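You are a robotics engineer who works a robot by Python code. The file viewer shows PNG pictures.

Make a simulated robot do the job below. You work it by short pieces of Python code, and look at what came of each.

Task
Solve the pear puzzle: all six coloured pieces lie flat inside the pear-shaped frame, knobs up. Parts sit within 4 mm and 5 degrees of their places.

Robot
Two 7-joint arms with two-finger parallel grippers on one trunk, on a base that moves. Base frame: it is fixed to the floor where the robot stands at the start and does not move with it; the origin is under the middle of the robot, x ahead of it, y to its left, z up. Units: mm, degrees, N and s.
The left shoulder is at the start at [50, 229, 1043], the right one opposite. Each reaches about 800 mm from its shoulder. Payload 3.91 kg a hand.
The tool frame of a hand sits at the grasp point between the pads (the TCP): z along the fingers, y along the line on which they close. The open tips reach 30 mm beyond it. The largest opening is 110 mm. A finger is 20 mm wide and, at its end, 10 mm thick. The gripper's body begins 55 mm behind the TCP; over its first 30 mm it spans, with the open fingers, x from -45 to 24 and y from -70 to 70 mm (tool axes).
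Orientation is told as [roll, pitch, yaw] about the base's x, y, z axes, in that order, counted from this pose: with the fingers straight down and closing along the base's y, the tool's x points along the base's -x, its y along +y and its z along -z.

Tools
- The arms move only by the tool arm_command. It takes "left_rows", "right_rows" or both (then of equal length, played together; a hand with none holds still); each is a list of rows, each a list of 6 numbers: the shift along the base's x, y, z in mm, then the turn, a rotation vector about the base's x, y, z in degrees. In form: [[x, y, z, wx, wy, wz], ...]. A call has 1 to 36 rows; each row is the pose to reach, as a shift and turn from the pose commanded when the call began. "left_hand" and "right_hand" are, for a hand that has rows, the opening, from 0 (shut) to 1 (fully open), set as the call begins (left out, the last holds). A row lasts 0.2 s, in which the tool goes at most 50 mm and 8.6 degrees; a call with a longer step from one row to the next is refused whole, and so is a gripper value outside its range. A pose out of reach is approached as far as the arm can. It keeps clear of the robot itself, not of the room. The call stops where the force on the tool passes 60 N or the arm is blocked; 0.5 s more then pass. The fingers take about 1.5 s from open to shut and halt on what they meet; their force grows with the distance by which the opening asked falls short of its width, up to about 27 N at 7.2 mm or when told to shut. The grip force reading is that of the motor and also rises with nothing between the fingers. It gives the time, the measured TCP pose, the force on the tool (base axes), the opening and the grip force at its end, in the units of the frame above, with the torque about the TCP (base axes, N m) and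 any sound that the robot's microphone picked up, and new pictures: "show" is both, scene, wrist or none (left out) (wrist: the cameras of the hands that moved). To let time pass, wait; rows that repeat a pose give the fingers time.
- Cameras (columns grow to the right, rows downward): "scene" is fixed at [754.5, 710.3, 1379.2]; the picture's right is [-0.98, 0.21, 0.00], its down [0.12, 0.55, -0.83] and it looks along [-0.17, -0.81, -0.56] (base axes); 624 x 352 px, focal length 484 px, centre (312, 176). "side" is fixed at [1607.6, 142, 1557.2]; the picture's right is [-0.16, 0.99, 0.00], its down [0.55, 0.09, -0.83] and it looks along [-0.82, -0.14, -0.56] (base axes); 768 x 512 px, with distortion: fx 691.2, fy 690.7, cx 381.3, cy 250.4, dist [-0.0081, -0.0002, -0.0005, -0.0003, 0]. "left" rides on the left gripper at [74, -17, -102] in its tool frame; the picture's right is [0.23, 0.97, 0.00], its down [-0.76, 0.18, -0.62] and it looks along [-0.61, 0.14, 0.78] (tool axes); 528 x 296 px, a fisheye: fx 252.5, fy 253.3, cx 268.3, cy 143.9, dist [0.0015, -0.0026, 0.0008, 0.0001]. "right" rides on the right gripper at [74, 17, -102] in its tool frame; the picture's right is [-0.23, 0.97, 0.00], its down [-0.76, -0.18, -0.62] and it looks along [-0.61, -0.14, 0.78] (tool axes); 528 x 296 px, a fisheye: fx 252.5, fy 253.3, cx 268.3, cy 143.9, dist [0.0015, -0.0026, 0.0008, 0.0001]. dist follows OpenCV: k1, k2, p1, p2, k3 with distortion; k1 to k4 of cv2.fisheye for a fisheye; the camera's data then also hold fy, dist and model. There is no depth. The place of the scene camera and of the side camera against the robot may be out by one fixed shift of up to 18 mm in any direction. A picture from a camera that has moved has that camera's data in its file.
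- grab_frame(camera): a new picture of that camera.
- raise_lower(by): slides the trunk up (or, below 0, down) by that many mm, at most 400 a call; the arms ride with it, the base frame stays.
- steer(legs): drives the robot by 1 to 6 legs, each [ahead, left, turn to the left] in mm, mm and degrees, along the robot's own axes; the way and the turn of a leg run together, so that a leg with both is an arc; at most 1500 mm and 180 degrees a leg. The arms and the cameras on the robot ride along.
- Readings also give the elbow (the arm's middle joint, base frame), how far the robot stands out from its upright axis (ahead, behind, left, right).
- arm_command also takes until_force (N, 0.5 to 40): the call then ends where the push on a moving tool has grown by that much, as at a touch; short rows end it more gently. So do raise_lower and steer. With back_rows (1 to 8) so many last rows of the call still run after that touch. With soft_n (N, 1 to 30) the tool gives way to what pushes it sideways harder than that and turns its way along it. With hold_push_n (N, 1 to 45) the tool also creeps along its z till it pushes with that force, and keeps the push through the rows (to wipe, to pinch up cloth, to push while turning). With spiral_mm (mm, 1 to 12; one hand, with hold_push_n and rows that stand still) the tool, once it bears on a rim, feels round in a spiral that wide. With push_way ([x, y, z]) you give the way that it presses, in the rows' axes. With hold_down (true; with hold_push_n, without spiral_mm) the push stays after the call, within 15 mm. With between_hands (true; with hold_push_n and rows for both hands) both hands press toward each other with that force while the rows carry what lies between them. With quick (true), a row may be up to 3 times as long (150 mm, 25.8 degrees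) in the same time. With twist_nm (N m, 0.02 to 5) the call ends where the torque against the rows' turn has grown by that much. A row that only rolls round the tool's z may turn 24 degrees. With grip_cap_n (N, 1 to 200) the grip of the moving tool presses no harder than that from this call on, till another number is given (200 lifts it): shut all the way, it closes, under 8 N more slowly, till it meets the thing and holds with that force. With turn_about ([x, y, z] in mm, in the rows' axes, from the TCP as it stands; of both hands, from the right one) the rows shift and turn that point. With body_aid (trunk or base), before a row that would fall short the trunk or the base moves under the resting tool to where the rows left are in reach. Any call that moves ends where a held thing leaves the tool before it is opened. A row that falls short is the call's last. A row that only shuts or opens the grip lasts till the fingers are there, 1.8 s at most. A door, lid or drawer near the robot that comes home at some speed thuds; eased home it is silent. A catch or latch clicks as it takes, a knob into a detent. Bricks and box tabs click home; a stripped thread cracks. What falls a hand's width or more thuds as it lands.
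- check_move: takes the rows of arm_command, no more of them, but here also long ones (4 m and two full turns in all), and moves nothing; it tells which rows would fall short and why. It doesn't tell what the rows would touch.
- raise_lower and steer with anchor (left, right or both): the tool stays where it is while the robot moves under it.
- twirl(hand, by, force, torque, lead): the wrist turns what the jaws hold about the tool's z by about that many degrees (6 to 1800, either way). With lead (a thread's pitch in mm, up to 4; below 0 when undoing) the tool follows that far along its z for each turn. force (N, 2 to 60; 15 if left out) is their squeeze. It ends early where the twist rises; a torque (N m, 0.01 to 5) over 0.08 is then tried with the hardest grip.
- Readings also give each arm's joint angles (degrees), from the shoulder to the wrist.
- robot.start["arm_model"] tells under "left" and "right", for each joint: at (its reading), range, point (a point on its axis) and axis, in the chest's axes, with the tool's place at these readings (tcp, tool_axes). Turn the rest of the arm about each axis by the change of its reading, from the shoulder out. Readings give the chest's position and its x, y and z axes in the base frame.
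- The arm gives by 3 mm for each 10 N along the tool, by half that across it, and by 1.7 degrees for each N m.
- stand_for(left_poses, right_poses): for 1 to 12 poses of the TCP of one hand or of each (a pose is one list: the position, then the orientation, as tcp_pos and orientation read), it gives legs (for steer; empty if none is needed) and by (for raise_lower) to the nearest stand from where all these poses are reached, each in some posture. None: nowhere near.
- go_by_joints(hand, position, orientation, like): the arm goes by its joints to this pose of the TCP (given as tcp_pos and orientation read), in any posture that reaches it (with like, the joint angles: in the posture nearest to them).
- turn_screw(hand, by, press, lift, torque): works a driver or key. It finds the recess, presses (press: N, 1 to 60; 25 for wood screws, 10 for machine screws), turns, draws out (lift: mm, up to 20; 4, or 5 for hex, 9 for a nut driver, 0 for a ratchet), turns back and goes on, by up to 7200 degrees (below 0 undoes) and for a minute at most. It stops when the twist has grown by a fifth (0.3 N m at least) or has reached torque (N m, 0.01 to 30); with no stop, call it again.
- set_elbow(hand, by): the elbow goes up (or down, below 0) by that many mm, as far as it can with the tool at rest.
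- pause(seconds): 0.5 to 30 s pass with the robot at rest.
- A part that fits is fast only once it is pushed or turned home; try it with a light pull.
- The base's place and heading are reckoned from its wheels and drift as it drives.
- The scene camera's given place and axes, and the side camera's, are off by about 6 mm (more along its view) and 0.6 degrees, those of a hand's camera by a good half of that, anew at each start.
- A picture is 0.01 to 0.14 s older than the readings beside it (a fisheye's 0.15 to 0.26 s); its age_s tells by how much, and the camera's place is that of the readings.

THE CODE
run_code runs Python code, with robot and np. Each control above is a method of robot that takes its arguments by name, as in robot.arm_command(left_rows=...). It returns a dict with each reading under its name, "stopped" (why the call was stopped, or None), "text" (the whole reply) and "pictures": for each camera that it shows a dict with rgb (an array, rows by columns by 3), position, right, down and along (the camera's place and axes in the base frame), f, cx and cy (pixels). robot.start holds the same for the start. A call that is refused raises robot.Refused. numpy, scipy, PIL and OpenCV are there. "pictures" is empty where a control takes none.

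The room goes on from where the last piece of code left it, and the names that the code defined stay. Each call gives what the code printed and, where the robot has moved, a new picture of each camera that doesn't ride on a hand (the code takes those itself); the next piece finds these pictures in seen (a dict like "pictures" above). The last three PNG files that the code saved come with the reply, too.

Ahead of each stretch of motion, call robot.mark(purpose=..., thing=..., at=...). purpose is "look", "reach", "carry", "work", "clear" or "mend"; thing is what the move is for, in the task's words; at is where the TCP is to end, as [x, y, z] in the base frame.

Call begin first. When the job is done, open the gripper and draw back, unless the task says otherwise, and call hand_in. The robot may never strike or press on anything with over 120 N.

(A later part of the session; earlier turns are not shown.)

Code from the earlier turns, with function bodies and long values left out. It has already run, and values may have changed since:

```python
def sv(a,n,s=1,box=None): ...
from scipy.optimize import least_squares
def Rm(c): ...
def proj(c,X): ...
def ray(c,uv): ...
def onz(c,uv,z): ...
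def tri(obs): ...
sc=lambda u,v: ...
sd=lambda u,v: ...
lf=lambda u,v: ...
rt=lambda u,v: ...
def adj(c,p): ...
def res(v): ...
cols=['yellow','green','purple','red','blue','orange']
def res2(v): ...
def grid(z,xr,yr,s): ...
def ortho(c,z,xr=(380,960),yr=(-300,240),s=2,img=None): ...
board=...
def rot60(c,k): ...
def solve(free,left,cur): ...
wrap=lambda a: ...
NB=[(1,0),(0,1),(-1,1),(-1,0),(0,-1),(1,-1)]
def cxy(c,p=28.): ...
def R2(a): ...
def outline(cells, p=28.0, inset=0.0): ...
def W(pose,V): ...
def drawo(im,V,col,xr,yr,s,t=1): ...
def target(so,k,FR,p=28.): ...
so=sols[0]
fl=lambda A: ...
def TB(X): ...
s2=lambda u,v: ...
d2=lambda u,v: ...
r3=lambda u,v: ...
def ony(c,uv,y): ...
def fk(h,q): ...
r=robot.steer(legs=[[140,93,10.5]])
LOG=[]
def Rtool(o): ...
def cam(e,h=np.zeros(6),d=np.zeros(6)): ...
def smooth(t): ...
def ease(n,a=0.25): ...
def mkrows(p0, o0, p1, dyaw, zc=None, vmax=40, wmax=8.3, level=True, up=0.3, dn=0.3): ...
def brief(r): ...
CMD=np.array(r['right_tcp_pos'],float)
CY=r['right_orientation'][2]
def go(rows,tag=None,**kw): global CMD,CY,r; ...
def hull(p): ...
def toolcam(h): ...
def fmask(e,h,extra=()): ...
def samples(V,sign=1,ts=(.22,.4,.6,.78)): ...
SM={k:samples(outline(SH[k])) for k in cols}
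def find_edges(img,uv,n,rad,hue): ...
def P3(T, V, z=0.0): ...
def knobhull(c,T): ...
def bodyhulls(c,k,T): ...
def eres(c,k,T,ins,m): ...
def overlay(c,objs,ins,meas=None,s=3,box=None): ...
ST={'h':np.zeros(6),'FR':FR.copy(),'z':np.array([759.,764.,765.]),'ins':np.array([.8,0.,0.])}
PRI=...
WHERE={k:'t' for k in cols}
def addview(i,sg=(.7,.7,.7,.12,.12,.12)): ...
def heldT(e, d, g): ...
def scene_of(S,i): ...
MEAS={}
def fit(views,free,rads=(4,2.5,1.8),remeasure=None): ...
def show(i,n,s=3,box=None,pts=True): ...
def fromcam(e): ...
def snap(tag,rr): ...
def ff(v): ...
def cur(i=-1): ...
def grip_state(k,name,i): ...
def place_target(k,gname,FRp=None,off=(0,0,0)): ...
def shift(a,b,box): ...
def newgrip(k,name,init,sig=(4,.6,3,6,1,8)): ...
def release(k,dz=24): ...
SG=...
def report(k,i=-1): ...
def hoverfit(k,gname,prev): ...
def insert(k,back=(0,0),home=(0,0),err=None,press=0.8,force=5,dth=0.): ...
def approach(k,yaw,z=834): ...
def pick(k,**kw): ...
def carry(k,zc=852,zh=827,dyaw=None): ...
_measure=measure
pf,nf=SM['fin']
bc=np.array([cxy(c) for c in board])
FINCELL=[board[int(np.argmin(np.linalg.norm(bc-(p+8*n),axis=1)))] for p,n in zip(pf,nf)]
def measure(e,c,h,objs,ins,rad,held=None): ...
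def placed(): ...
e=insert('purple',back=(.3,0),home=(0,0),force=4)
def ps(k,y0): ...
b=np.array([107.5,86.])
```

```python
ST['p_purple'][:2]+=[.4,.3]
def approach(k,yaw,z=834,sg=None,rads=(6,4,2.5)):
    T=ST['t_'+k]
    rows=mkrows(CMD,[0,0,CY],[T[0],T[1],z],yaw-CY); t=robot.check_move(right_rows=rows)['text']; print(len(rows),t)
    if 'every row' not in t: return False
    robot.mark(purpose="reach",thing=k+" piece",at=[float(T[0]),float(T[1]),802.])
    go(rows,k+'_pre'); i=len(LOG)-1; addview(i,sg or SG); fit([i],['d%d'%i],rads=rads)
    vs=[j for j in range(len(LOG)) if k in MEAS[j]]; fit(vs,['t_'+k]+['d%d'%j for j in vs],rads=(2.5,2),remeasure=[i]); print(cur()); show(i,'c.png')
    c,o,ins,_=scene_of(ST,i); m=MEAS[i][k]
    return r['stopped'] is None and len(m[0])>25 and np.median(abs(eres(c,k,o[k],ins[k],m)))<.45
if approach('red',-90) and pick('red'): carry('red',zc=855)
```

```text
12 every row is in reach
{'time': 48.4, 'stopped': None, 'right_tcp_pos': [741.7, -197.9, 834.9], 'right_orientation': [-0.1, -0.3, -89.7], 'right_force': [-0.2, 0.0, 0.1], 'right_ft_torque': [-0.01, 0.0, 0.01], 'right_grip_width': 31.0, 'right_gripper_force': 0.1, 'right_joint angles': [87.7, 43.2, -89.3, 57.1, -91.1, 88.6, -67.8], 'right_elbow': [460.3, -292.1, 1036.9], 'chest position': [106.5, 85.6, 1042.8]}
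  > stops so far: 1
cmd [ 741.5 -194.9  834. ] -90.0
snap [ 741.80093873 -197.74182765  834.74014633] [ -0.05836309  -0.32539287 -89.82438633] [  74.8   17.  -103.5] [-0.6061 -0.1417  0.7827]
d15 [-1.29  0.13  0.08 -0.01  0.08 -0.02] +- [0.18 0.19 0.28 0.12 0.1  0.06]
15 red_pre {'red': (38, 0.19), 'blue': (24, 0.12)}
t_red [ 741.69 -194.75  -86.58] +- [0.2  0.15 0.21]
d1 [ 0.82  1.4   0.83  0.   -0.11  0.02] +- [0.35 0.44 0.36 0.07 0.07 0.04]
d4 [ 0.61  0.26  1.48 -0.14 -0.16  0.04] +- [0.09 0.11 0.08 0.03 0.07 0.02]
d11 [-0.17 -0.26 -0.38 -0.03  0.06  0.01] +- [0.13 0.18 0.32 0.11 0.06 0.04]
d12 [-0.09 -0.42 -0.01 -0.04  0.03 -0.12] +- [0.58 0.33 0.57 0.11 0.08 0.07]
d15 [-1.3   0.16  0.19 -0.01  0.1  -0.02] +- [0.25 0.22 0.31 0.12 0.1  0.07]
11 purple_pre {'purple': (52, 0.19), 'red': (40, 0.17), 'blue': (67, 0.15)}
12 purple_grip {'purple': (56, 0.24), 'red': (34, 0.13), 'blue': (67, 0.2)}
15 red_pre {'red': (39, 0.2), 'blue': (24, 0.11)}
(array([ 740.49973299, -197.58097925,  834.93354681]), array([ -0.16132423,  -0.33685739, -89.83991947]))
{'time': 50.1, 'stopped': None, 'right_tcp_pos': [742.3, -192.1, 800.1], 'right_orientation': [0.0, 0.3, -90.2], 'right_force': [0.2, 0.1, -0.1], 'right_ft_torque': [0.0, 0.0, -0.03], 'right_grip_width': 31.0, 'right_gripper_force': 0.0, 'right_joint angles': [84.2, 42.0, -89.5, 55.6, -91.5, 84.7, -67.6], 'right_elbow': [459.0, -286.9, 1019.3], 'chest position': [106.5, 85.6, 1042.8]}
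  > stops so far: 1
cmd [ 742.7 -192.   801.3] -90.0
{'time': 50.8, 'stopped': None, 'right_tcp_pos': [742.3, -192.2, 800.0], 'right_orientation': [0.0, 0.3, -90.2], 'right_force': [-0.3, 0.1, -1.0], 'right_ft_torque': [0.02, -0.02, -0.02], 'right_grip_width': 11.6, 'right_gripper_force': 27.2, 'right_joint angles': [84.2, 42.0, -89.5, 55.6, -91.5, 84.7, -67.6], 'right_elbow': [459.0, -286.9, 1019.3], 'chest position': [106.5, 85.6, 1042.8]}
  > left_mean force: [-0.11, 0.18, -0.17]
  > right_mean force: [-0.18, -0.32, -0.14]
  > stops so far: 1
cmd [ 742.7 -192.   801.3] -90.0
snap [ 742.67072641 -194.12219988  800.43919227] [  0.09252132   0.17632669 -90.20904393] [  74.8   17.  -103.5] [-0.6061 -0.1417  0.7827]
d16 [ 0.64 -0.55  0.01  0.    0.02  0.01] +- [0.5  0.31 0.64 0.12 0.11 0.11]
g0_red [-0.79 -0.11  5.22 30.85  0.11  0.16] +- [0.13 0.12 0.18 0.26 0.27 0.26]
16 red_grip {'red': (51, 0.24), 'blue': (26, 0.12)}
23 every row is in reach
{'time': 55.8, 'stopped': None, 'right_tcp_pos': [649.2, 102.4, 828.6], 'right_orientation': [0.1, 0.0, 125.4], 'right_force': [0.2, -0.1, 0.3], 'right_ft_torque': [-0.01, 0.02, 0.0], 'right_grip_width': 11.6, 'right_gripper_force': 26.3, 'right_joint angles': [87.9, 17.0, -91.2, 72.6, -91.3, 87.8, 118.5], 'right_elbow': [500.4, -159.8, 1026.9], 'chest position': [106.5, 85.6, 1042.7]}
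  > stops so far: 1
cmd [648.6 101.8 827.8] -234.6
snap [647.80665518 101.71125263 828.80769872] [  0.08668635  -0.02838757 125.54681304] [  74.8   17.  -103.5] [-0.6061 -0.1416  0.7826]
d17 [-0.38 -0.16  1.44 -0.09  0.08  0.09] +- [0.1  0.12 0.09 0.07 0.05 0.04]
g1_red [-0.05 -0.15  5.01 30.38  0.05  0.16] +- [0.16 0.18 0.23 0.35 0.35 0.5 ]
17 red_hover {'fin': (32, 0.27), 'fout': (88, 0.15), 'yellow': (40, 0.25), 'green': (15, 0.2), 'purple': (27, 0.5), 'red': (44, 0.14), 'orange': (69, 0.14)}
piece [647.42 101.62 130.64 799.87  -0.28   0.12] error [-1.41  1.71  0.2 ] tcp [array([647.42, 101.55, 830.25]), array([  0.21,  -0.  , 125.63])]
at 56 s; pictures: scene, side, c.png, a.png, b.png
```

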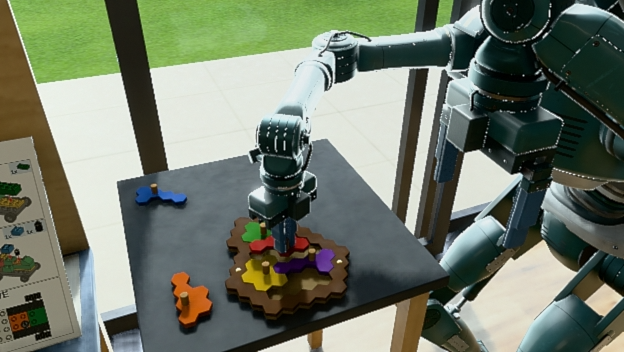

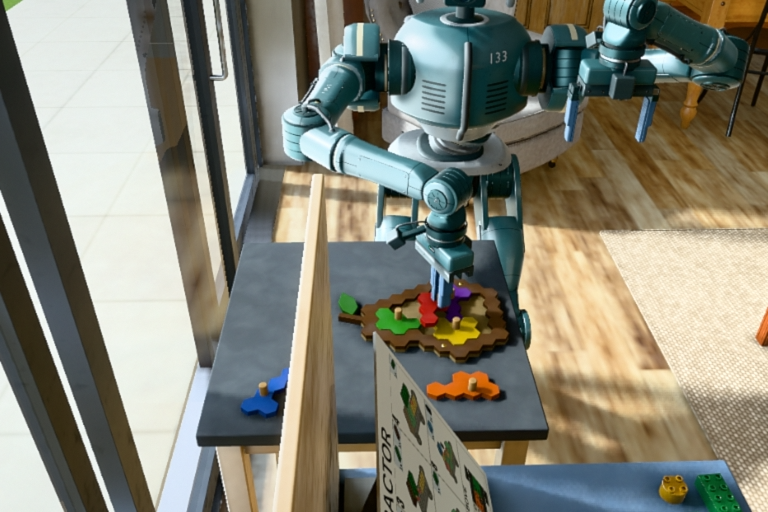

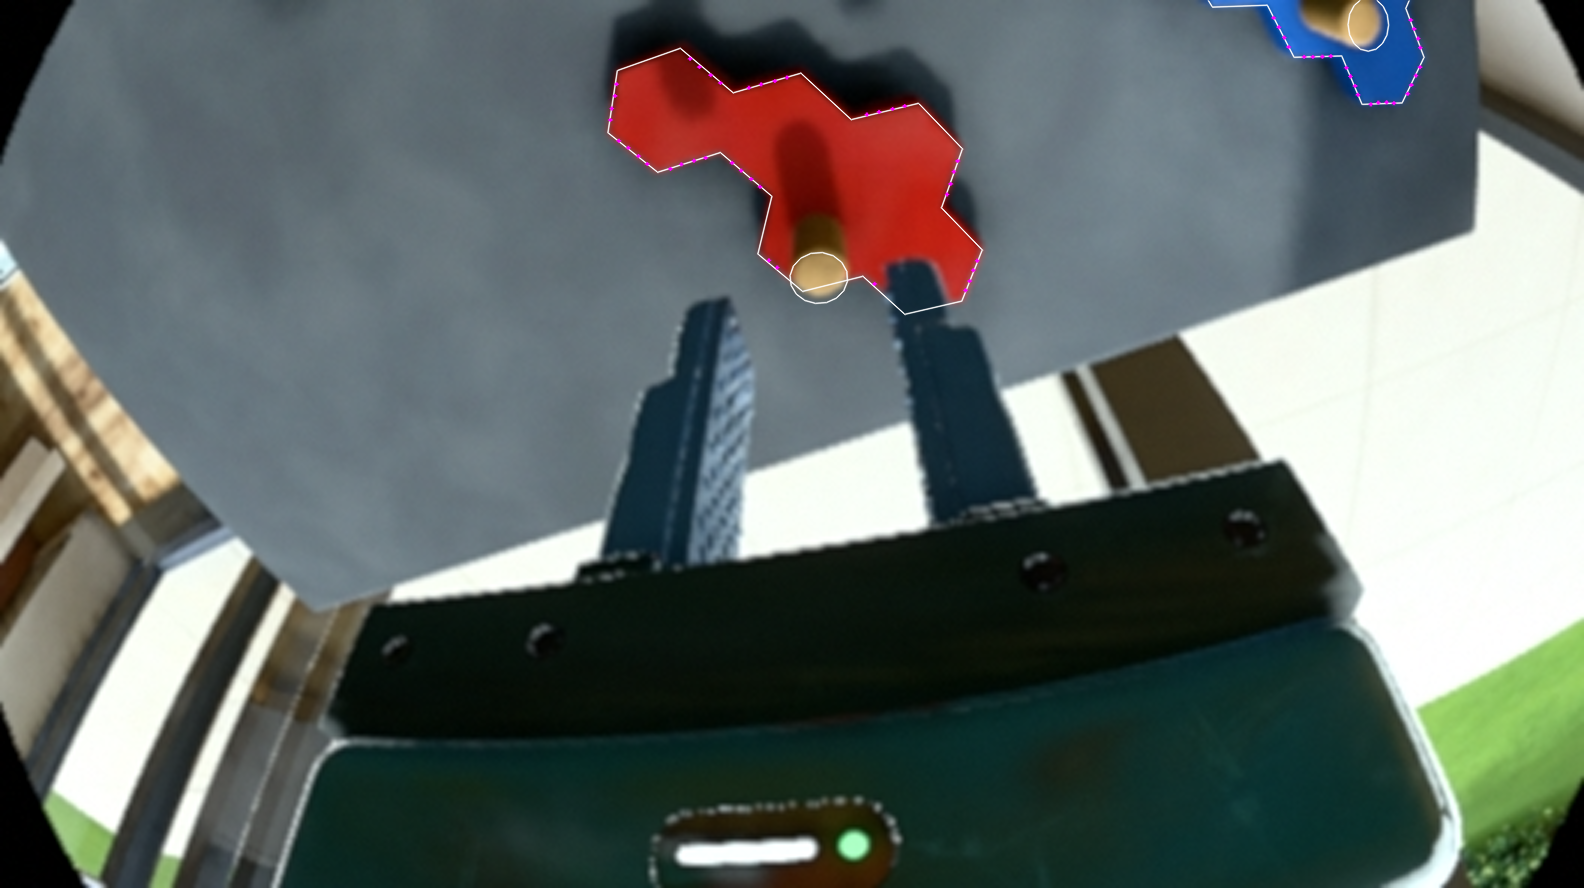

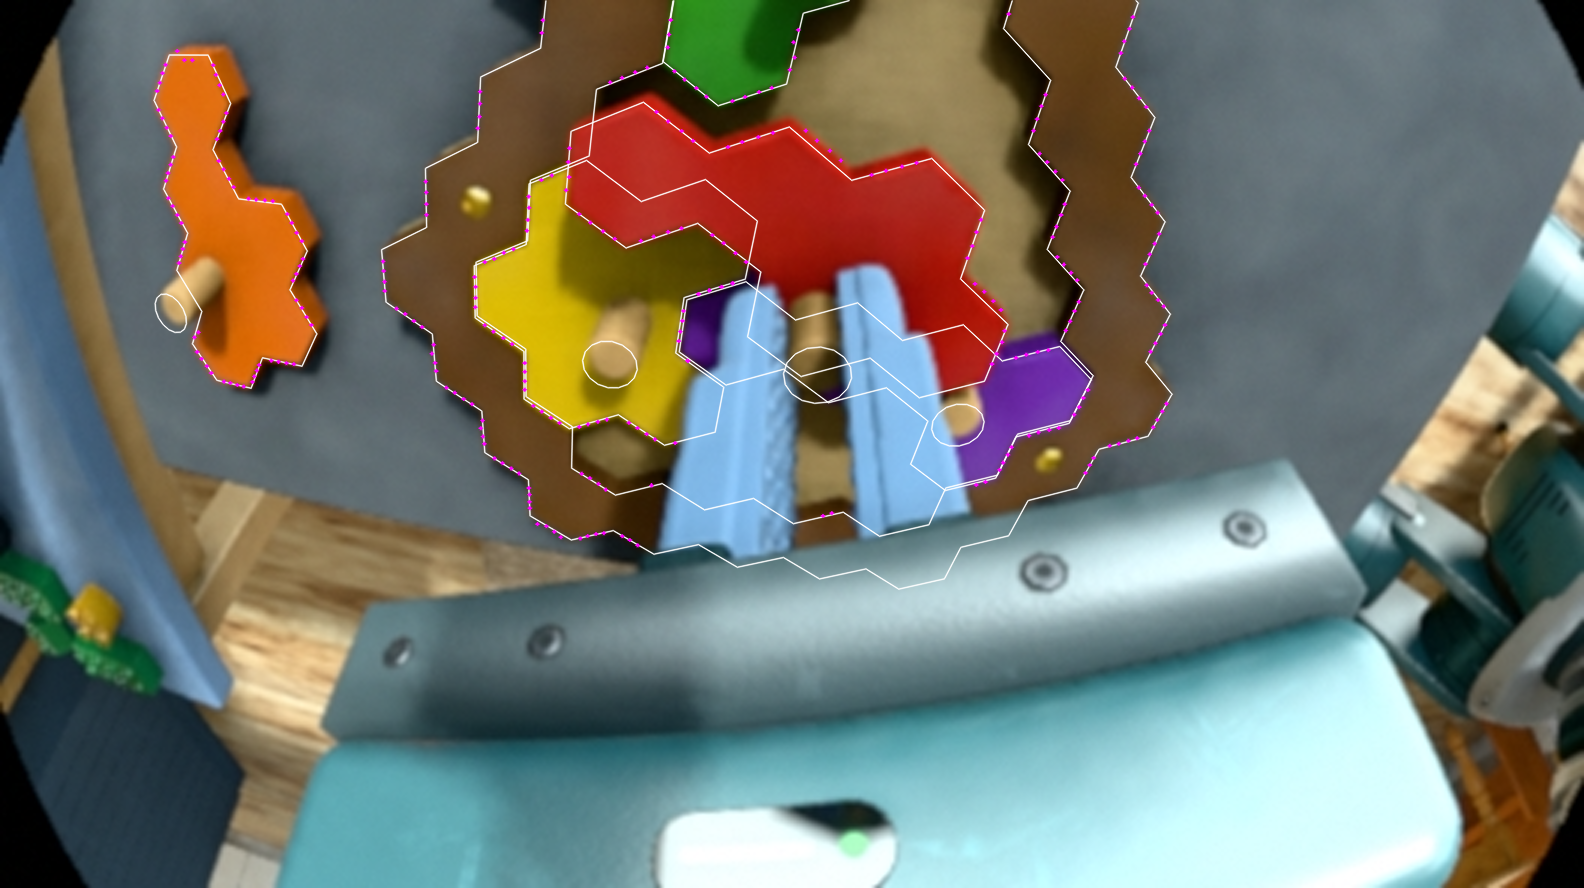

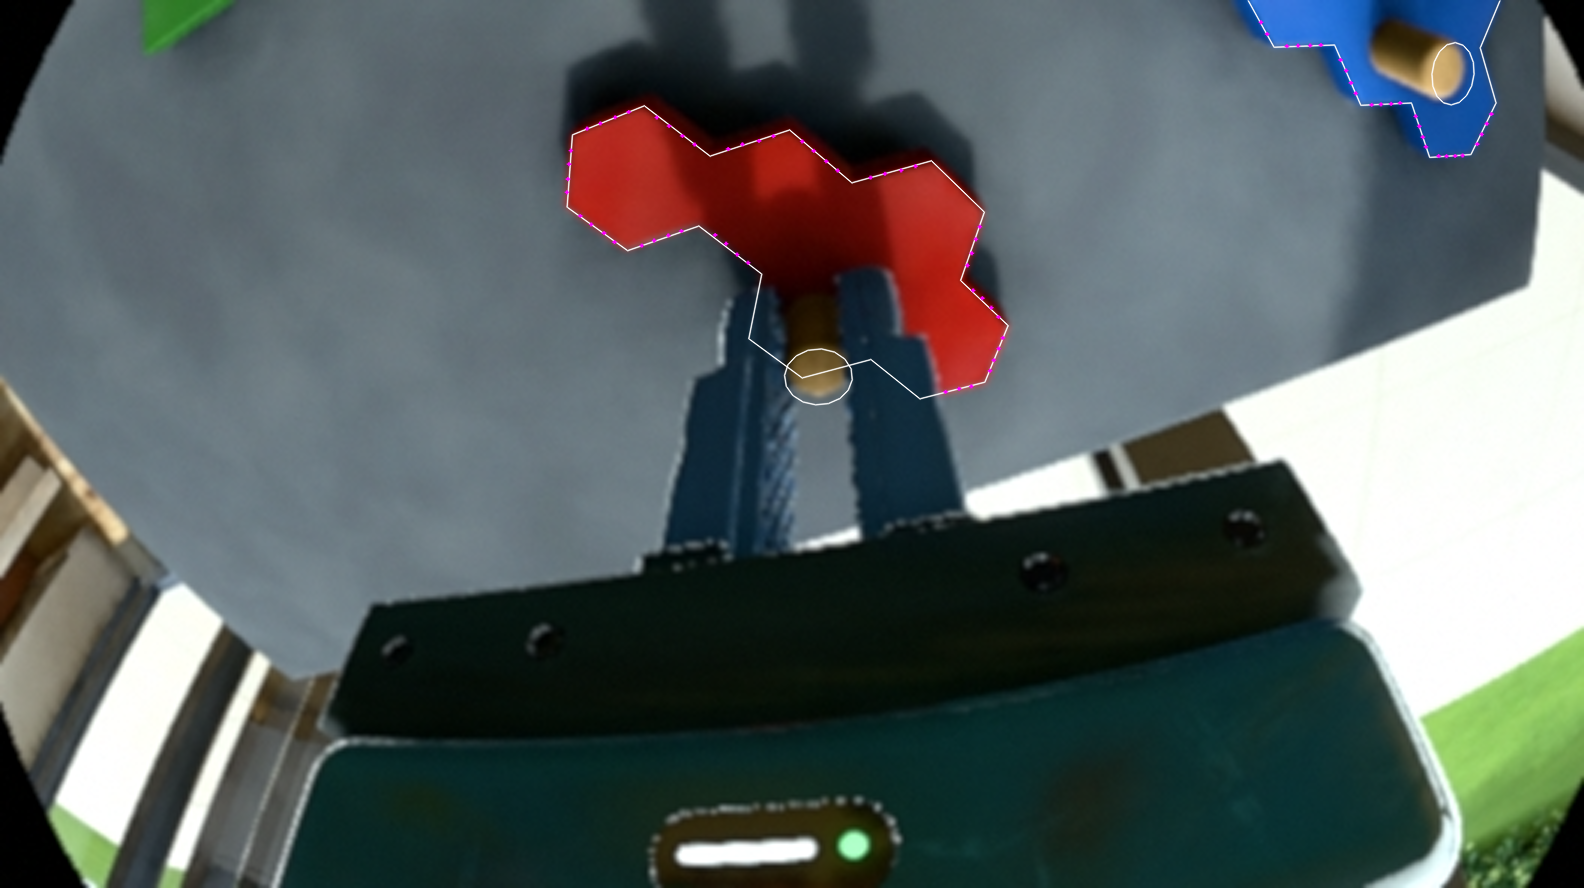

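```python
from scipy.optimize import linprog
def bestaim(k):
    # largest least gap; offsets in base axes (dx,dy,dtheta)
    G=target(so,k,ST['FR']); A=[];bb=[]; FRp=ST['FR']
    for c_ in so[k][2]:
        for j,n in enumerate(NB):
            q=(c_[0]+n[0],c_[1]+n[1])
            if q in so[k][2]: continue
            own=[m for m in cols if q in so[m][2]]
            if own and WHERE[own[0]][0]!='p': continue
            nv=R2(FRp[2]+60*j)@[1,0]
            for sg in (-30,30):
                X=W(FRp,cxy(c_)+R2(60*j+sg)@[16.17,0]); gap=.55
                if own:
                    m=own[0]; Gm=target(so,m,FRp); d=ST[WHERE[m]+'_'+m]-Gm; rr=X-Gm[:2]
                    gap=1.1+nv@(d[:2]+np.radians(wrap(d[2]))*np.array([-rr[1],rr[0]]))
                rr=X-G[:2]; A.append([nv[0],nv[1],np.radians(1)*nv@[-rr[1],rr[0]]]); bb.append(gap)
    A=np.array(A);bb=np.array(bb)
    s_=least_squares(lambda v:np.r_[np.exp(-(bb-A@v)/.5),v*.15],np.zeros(3)); print('aim',s_.x.round(2),'least gap',(bb-A@s_.x).min().round(2),'at nominal',bb.min().round(2)); return s_.x,A,bb
def refit(k,views):
    for i in views: LOG[i]['where'][k]='g0'
    fit(views,['d%d'%i for i in views]+['g0_'+k]+[WHERE[m]+'_'+m for m in cols if WHERE[m][0]=='p'],rads=(2.5,2)); report(k); placed()
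def reprior(sg=.35):
    for m in cols:
        if WHERE[m][0]=='p': n=WHERE[m]+'_'+m; PRI[n]=(ST[n].copy(),np.array([sg,sg,sg]))
def sink(k,aim,ztop=789):
    T=scene_of(ST,len(LOG)-1)[1][k]; G=target(so,k,ST['FR'])+aim
    d=np.r_[G[:2]-T[:2],ztop-T[3],0,0,wrap(G[2]-T[2])]
    return go([[float(round(v,3)) for v in d*[f,f,g,0,0,f]] for f,g in ((.6,.25),(1,.7),(1,1))],k+'_low')
reprior(); refit('red',[16,17]); aim,A_,b_=bestaim('red')
sink('red',aim); hoverfit('red','g2','g0'); refit('red',[16,17,18]); aim,A_,b_=bestaim('red'); show(18,'a.png',5,(110,0,410,180),False)
```

```text
d16 [ 0.64 -0.55  0.01  0.    0.02  0.01] +- [0.5  0.31 0.64 0.12 0.11 0.11]
d17 [-0.46  0.02  1.43 -0.12  0.06  0.07] +- [0.11 0.14 0.1  0.07 0.05 0.04]
g0_red [-0.62 -0.06  5.48 30.95  0.2  -0.02] +- [0.12 0.09 0.16 0.23 0.26 0.26]
p_yellow [685.9  131.91  10.22] +- [0.12 0.13 0.18]
p_green [675.75  30.76 250.01] +- [0.2  0.17 0.31]
p_purple [603.47 116.48  10.09] +- [0.18 0.22 0.22]
16 red_grip {'red': (51, 0.25), 'blue': (26, 0.12)}
17 red_hover {'fin': (34, 0.2), 'fout': (90, 0.15), 'yellow': (39, 0.08), 'green': (15, 0.21), 'purple': (27, 0.32), 'red': (48, 0.57), 'orange': (69, 0.11)}
piece [646.96 102.19 131.1  799.28  -0.24   0.33] error [-1.87  2.28  0.66] tcp [array([647.35, 101.73, 830.23]), array([  0.21,   0.03, 125.62])]
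yellow off (frame axes) [0.26 0.5 ] -0.22
green off (frame axes) [-0.06 -0.14] -0.43
purple off (frame axes) [0.39 0.26] -0.35
aim [-0.72 -0.54  0.74] least gap 0.78 at nominal 0.55
{'time': 56.6, 'stopped': None, 'right_tcp_pos': [649.4, 97.3, 817.3], 'right_orientation': [0.1, 0.0, 125.7], 'right_force': [-0.2, 0.5, -0.1], 'right_ft_torque': [-0.04, -0.01, -0.03], 'right_grip_width': 11.6, 'right_gripper_force': 26.7, 'right_joint angles': [86.9, 17.3, -91.7, 72.2, -92.0, 86.8, 117.9], 'right_elbow': [497.7, -158.0, 1026.5], 'chest position': [106.5, 85.6, 1042.7]}
  > stops so far: 1
cmd [649.7  99.  817.6] -234.5
snap [648.85377975  99.66919697 817.04480335] [  0.19264653  -0.00398064 125.72776241] [  74.8   17.  -103.5] [-0.6061 -0.1416  0.7827]
d18 [ 0.1  -0.9   2.11 -0.08  0.04 -0.  ] +- [0.08 0.11 0.09 0.07 0.05 0.04]
g2_red [-0.16 -0.16  5.07 30.36  0.07 -0.08] +- [0.15 0.15 0.21 0.3  0.33 0.44]
18 red_low {'fin': (32, 0.16), 'fout': (79, 0.16), 'yellow': (37, 0.11), 'green': (12, 0.25), 'purple': (22, 0.37), 'red': (46, 0.14), 'orange': (69, 0.15)}
piece [648.89  98.89 130.8  788.79  -0.17   0.3 ] error [ 0.06 -1.02  0.36] tcp [array([648.95,  98.77, 819.15]), array([  0.27,   0.04, 125.73])]
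d16 [ 0.64 -0.55  0.01  0.    0.02  0.01] +- [0.5  0.31 0.64 0.12 0.11 0.11]
d17 [-0.46  0.04  1.43 -0.12  0.07  0.07] +- [0.1  0.13 0.09 0.07 0.05 0.04]
d18 [ 0.1  -0.88  2.12 -0.08  0.04 -0.  ] +- [0.09 0.12 0.09 0.07 0.05 0.04]
g0_red [-0.33 -0.1   5.24 30.61  0.12 -0.06] +- [0.09 0.08 0.13 0.19 0.25 0.24]
p_yellow [685.91 131.97  10.24] +- [0.09 0.1  0.14]
p_green [675.77  30.7  250.14] +- [0.15 0.14 0.28]
p_purple [603.46 116.58  10.  ] +- [0.15 0.17 0.18]
16 red_grip {'red': (51, 0.42), 'blue': (26, 0.12)}
17 red_hover {'fin': (34, 0.2), 'fout': (90, 0.14), 'yellow': (39, 0.07), 'green': (15, 0.24), 'purple': (27, 0.31), 'red': (48, 0.3), 'orange': (69, 0.11)}
18 red_low {'fin': (32, 0.16), 'fout': (79, 0.16), 'yellow': (37, 0.1), 'green': (12, 0.16), 'purple': (22, 0.34), 'red': (47, 0.17), 'orange': (69, 0.14)}
piece [648.73  99.02 130.96 788.55  -0.21   0.33] error [-0.1  -0.9   0.52] tcp [array([648.95,  98.79, 819.17]), array([  0.28,   0.04, 125.72])]
yellow off (frame axes) [0.27 0.56] -0.2
green off (frame axes) [-0.05 -0.2 ] -0.3
purple off (frame axes) [0.4  0.36] -0.44
aim [-0.73 -0.52  0.7 ] least gap 0.79 at nominal 0.55
at 57 s; pictures: scene, side, a.png
```

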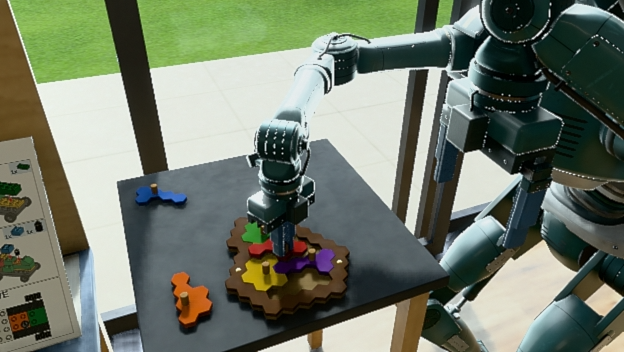

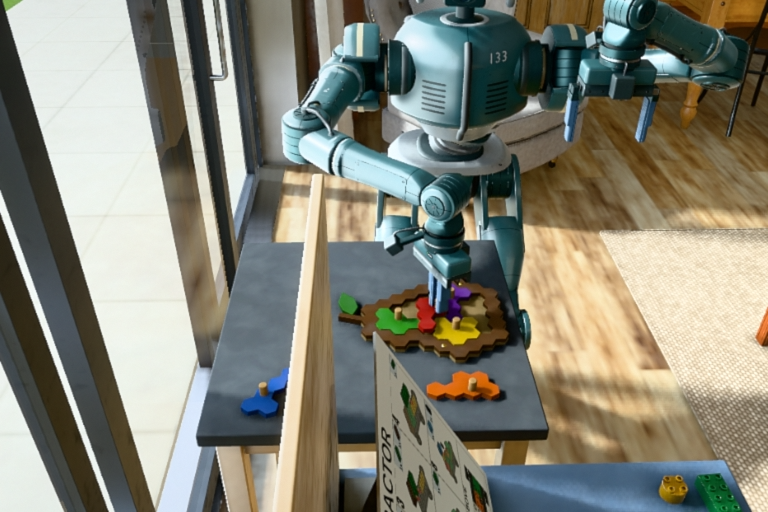

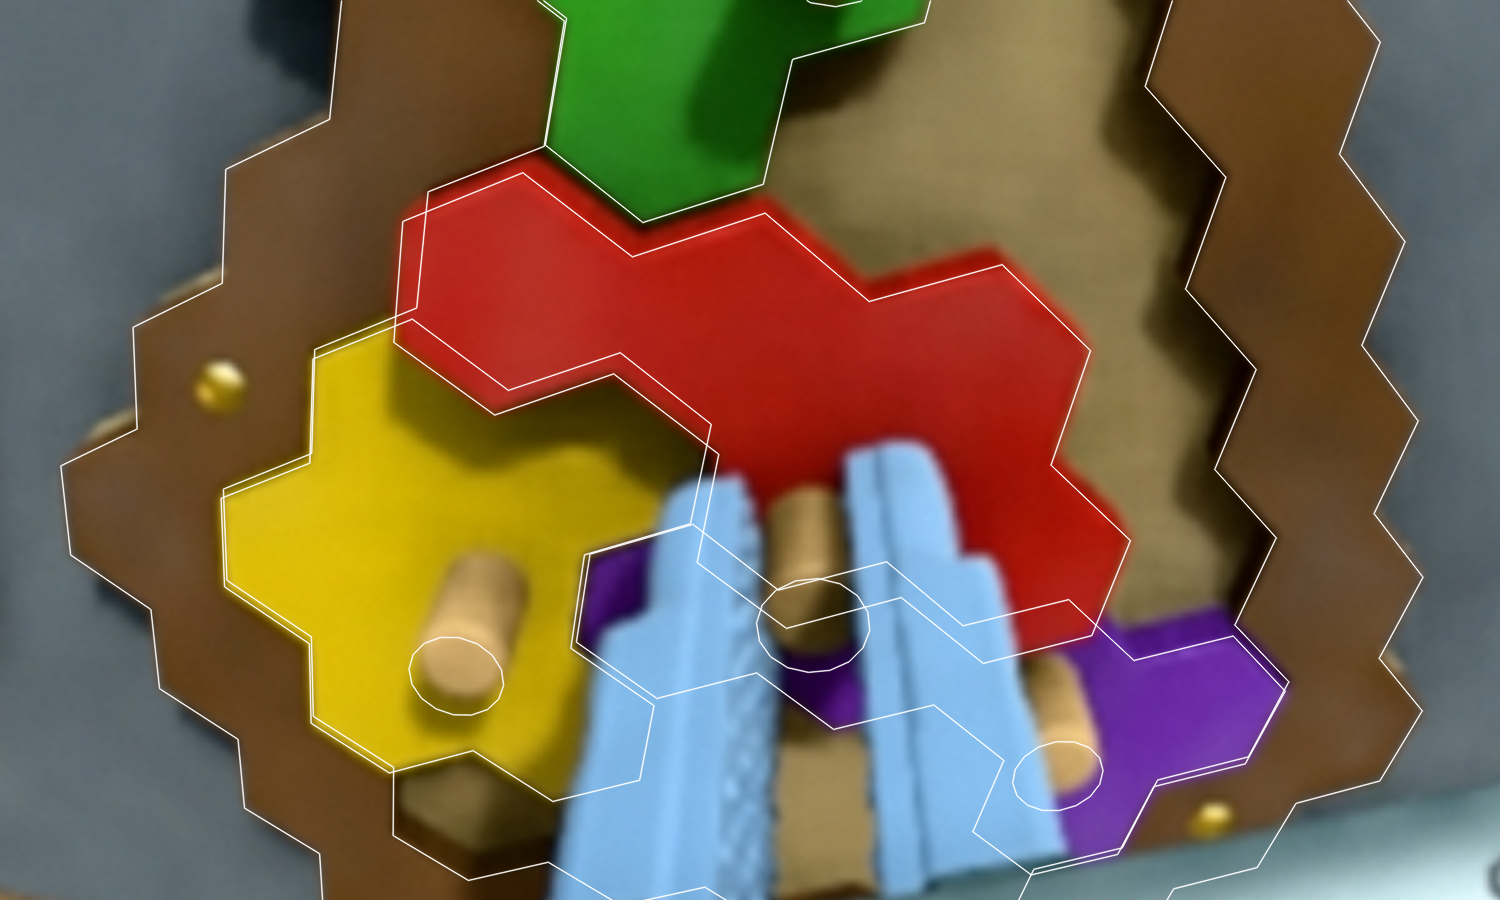

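```python
def seat(k,aim,home=(0,0,0),force=4,press=.8):
    T=scene_of(ST,len(LOG)-1)[1][k]; G=target(so,k,ST['FR']); er=np.r_[T[:2]-G[:2],wrap(T[2]-G[2])]
    a=np.array(aim)-er; h=np.array(home)-er; dz=776.4-T[3]; rows=[]
    for f,z in ((0,-1),(0,-3.5),(0,-6),(.3,(dz-6)/2),(1,dz+1),(1,dz-press)):
        q=a+(h-a)*f; rows.append([float(round(v,3)) for v in (q[0],q[1],z,0,0,q[2])])
    return go(rows,k+'_in',until_force=force)
e=seat('red',aim+[-.1,0,-.15],home=(-.4,0,0.1))
hoverfit('red','g3','g0'); show(19,'a.png',5,(110,0,410,180),False); sv(e['c']['rgb'],'b.png',5,(110,0,410,180))
```

```text
{'time': 58.7, 'stopped': "stopped in row 6 (right hand): the force on the tool changed by as much as was asked; the commanded pose now lies on the row's line, as far along as the tool got", 'right_tcp_pos': [650.2, 99.5, 806.5], 'right_orientation': [0.1, 0.1, 125.1], 'right_force': [0.1, 0.5, -0.4], 'right_ft_torque': [-0.03, -0.01, 0.0], 'right_grip_width': 11.6, 'right_gripper_force': 27.0, 'right_joint angles': [85.9, 16.9, -92.1, 71.7, -92.6, 85.8, 118.3], 'right_elbow': [502.3, -162.1, 1018.5], 'chest position': [106.5, 85.6, 1042.6]}
  > stops so far: 1
  > stopped in row 6 (right hand): the force on the tool changed by as much as was asked; the commanded pose now lies on the row's line, as far along as the tool got
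cmd [650.2  99.5 806.5] -234.9
snap [649.00841378 100.30392106 805.28165988] [  0.13538705  -0.09589051 125.26836355] [  74.8   17.  -103.5] [-0.6062 -0.1417  0.7827]
d19 [ 0.42 -0.05  0.67 -0.15  0.04 -0.02] +- [0.07 0.1  0.09 0.07 0.05 0.03]
g3_red [-0.34 -0.03  5.24 30.68  0.02 -0.02] +- [0.14 0.12 0.18 0.3  0.36 0.41]
19 red_in {'fin': (29, 0.21), 'fout': (72, 0.18), 'yellow': (36, 0.13), 'green': (12, 0.3), 'purple': (21, 0.48), 'red': (50, 0.17), 'orange': (71, 0.17)}
piece [649.14 100.47 130.49 775.26  -0.14   0.23] error [0.31 0.56 0.05] tcp [array([649.43, 100.26, 805.95]), array([  0.25,   0.  , 125.25])]
at 59 s; pictures: scene, side, a.png, b.png
```

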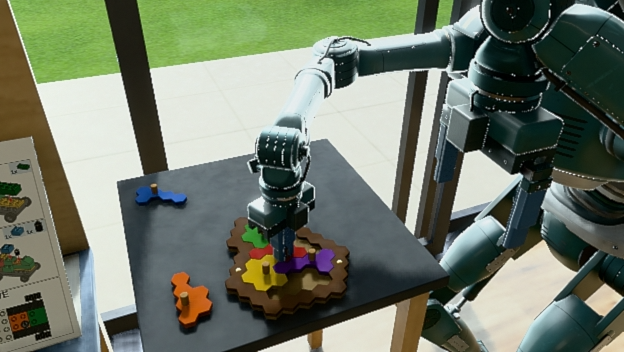

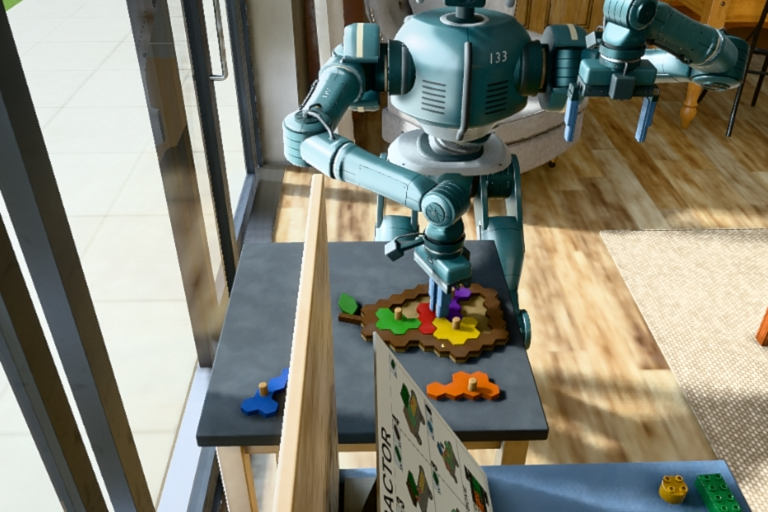

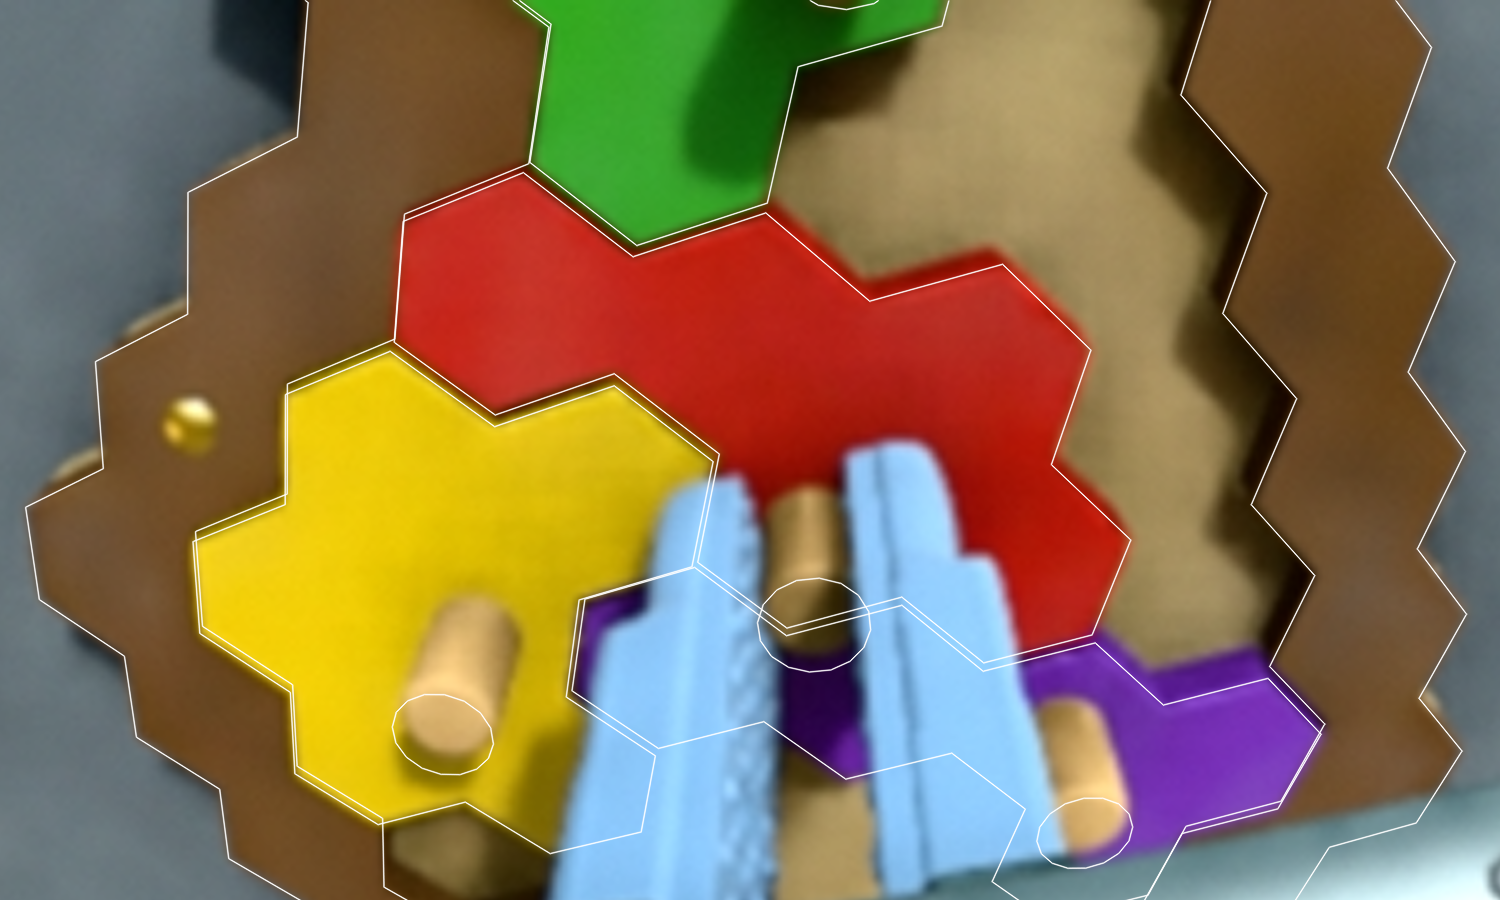

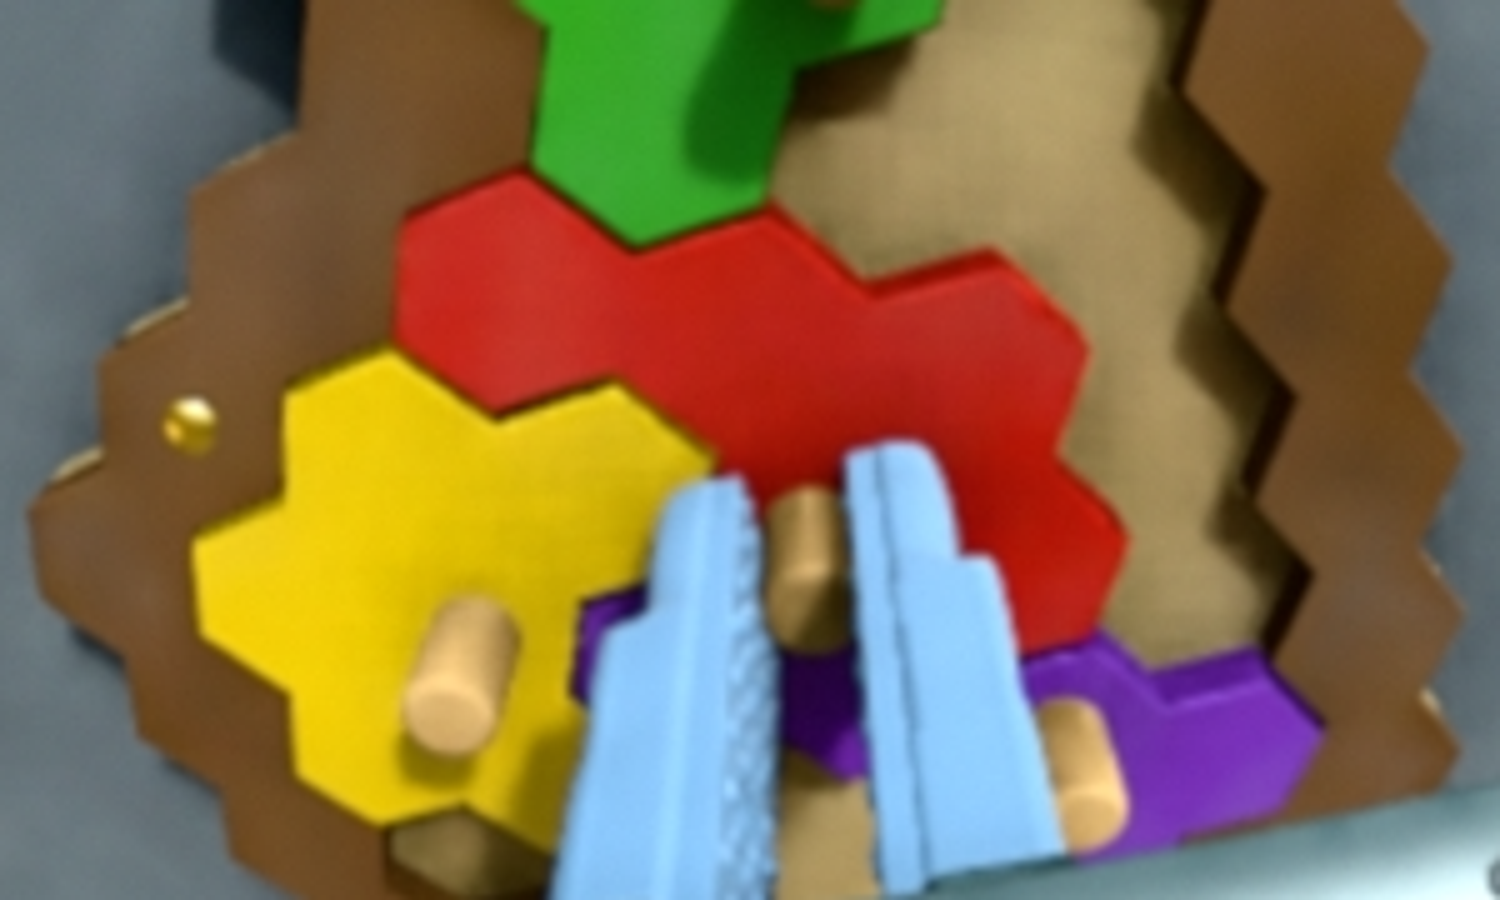

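```python
Tr=scene_of(ST,19)[1]['red']
release('red',44); ST['p_red']=Tr[:3].copy(); PRI['p_red']=(Tr[:3].copy(),np.array([.5,.5,.5]))
T=ST['t_orange']
robot.mark(purpose="reach",thing="orange piece",at=[float(T[0]),float(T[1]),802.])
r=robot.steer(legs=[[-33,-97,41.4]],anchor='right'); print(r['text'])
e=snap('stand2',r); e['q']=r['right_joint angles']; print(e['pos'],e['ori'])
addview(20,(6,6,1,.12,.12,1)); show(20,'a.png')
```

```text
{'time': 60.5, 'stopped': None, 'right_tcp_pos': [649.4, 98.9, 851.4], 'right_orientation': [0.1, 0.1, 125.1], 'right_force': [0.4, -0.4, 0.0], 'right_ft_torque': [-0.02, -0.01, 0.02], 'right_grip_width': 30.5, 'right_gripper_force': 0.0, 'right_joint angles': [89.9, 17.4, -90.0, 72.8, -90.1, 90.0, 118.7], 'right_elbow': [500.1, -159.4, 1041.5], 'chest position': [106.5, 85.6, 1042.7]}
  > stops so far: 1
cmd [650.2  99.5 850.5] -234.9
time: 66.8
left_tcp_pos: [228.1, 431.7, 1075.2]
left_orientation: [-0.1, -0.1, 49.7]
left_force: [0.7, 0.4, -1.2]
left_ft_torque: [0.0, 0.01, 0.02]
left_grip_width: 109.8
left_gripper_force: 0.0
left_joint angles: [111.1, 45.5, -75.5, 100.8, -68.0, 115.2, -117.7]
left_elbow: [-36.1, 471.4, 1130.5]
right_tcp_pos: [649.3, 98.1, 850.7]
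right_orientation: [0.1, -0.1, 125.0]
right_force: [-0.6, -1.0, 0.3]
right_ft_torque: [-0.01, 0.03, 0.01]
right_grip_width: 30.5
right_gripper_force: 0.0
right_joint angles: [87.9, 68.4, -87.8, 109.1, -90.4, 90.5, 145.3]
right_elbow: [632.7, -205.4, 1038.3]
trunk travel left (down, up): [-263.0, 240.0]
robot x, y, heading: [123.5, -12.3, 49.7]
stands out: [483.0, 295.0, 505.0, 573.0]
chest position: [125.4, -11.2, 1042.3]
chest axes: [[0.6476, 0.762, -0.0001], [-0.762, 0.6476, -0.0002], [-0.0001, 0.0002, 1.0]]
stops so far: 1
[648.14231069  99.33706623 850.41313006] [  0.07026919  -0.25783626 125.02206592]
at 67 s; pictures: scene, side, a.png
```

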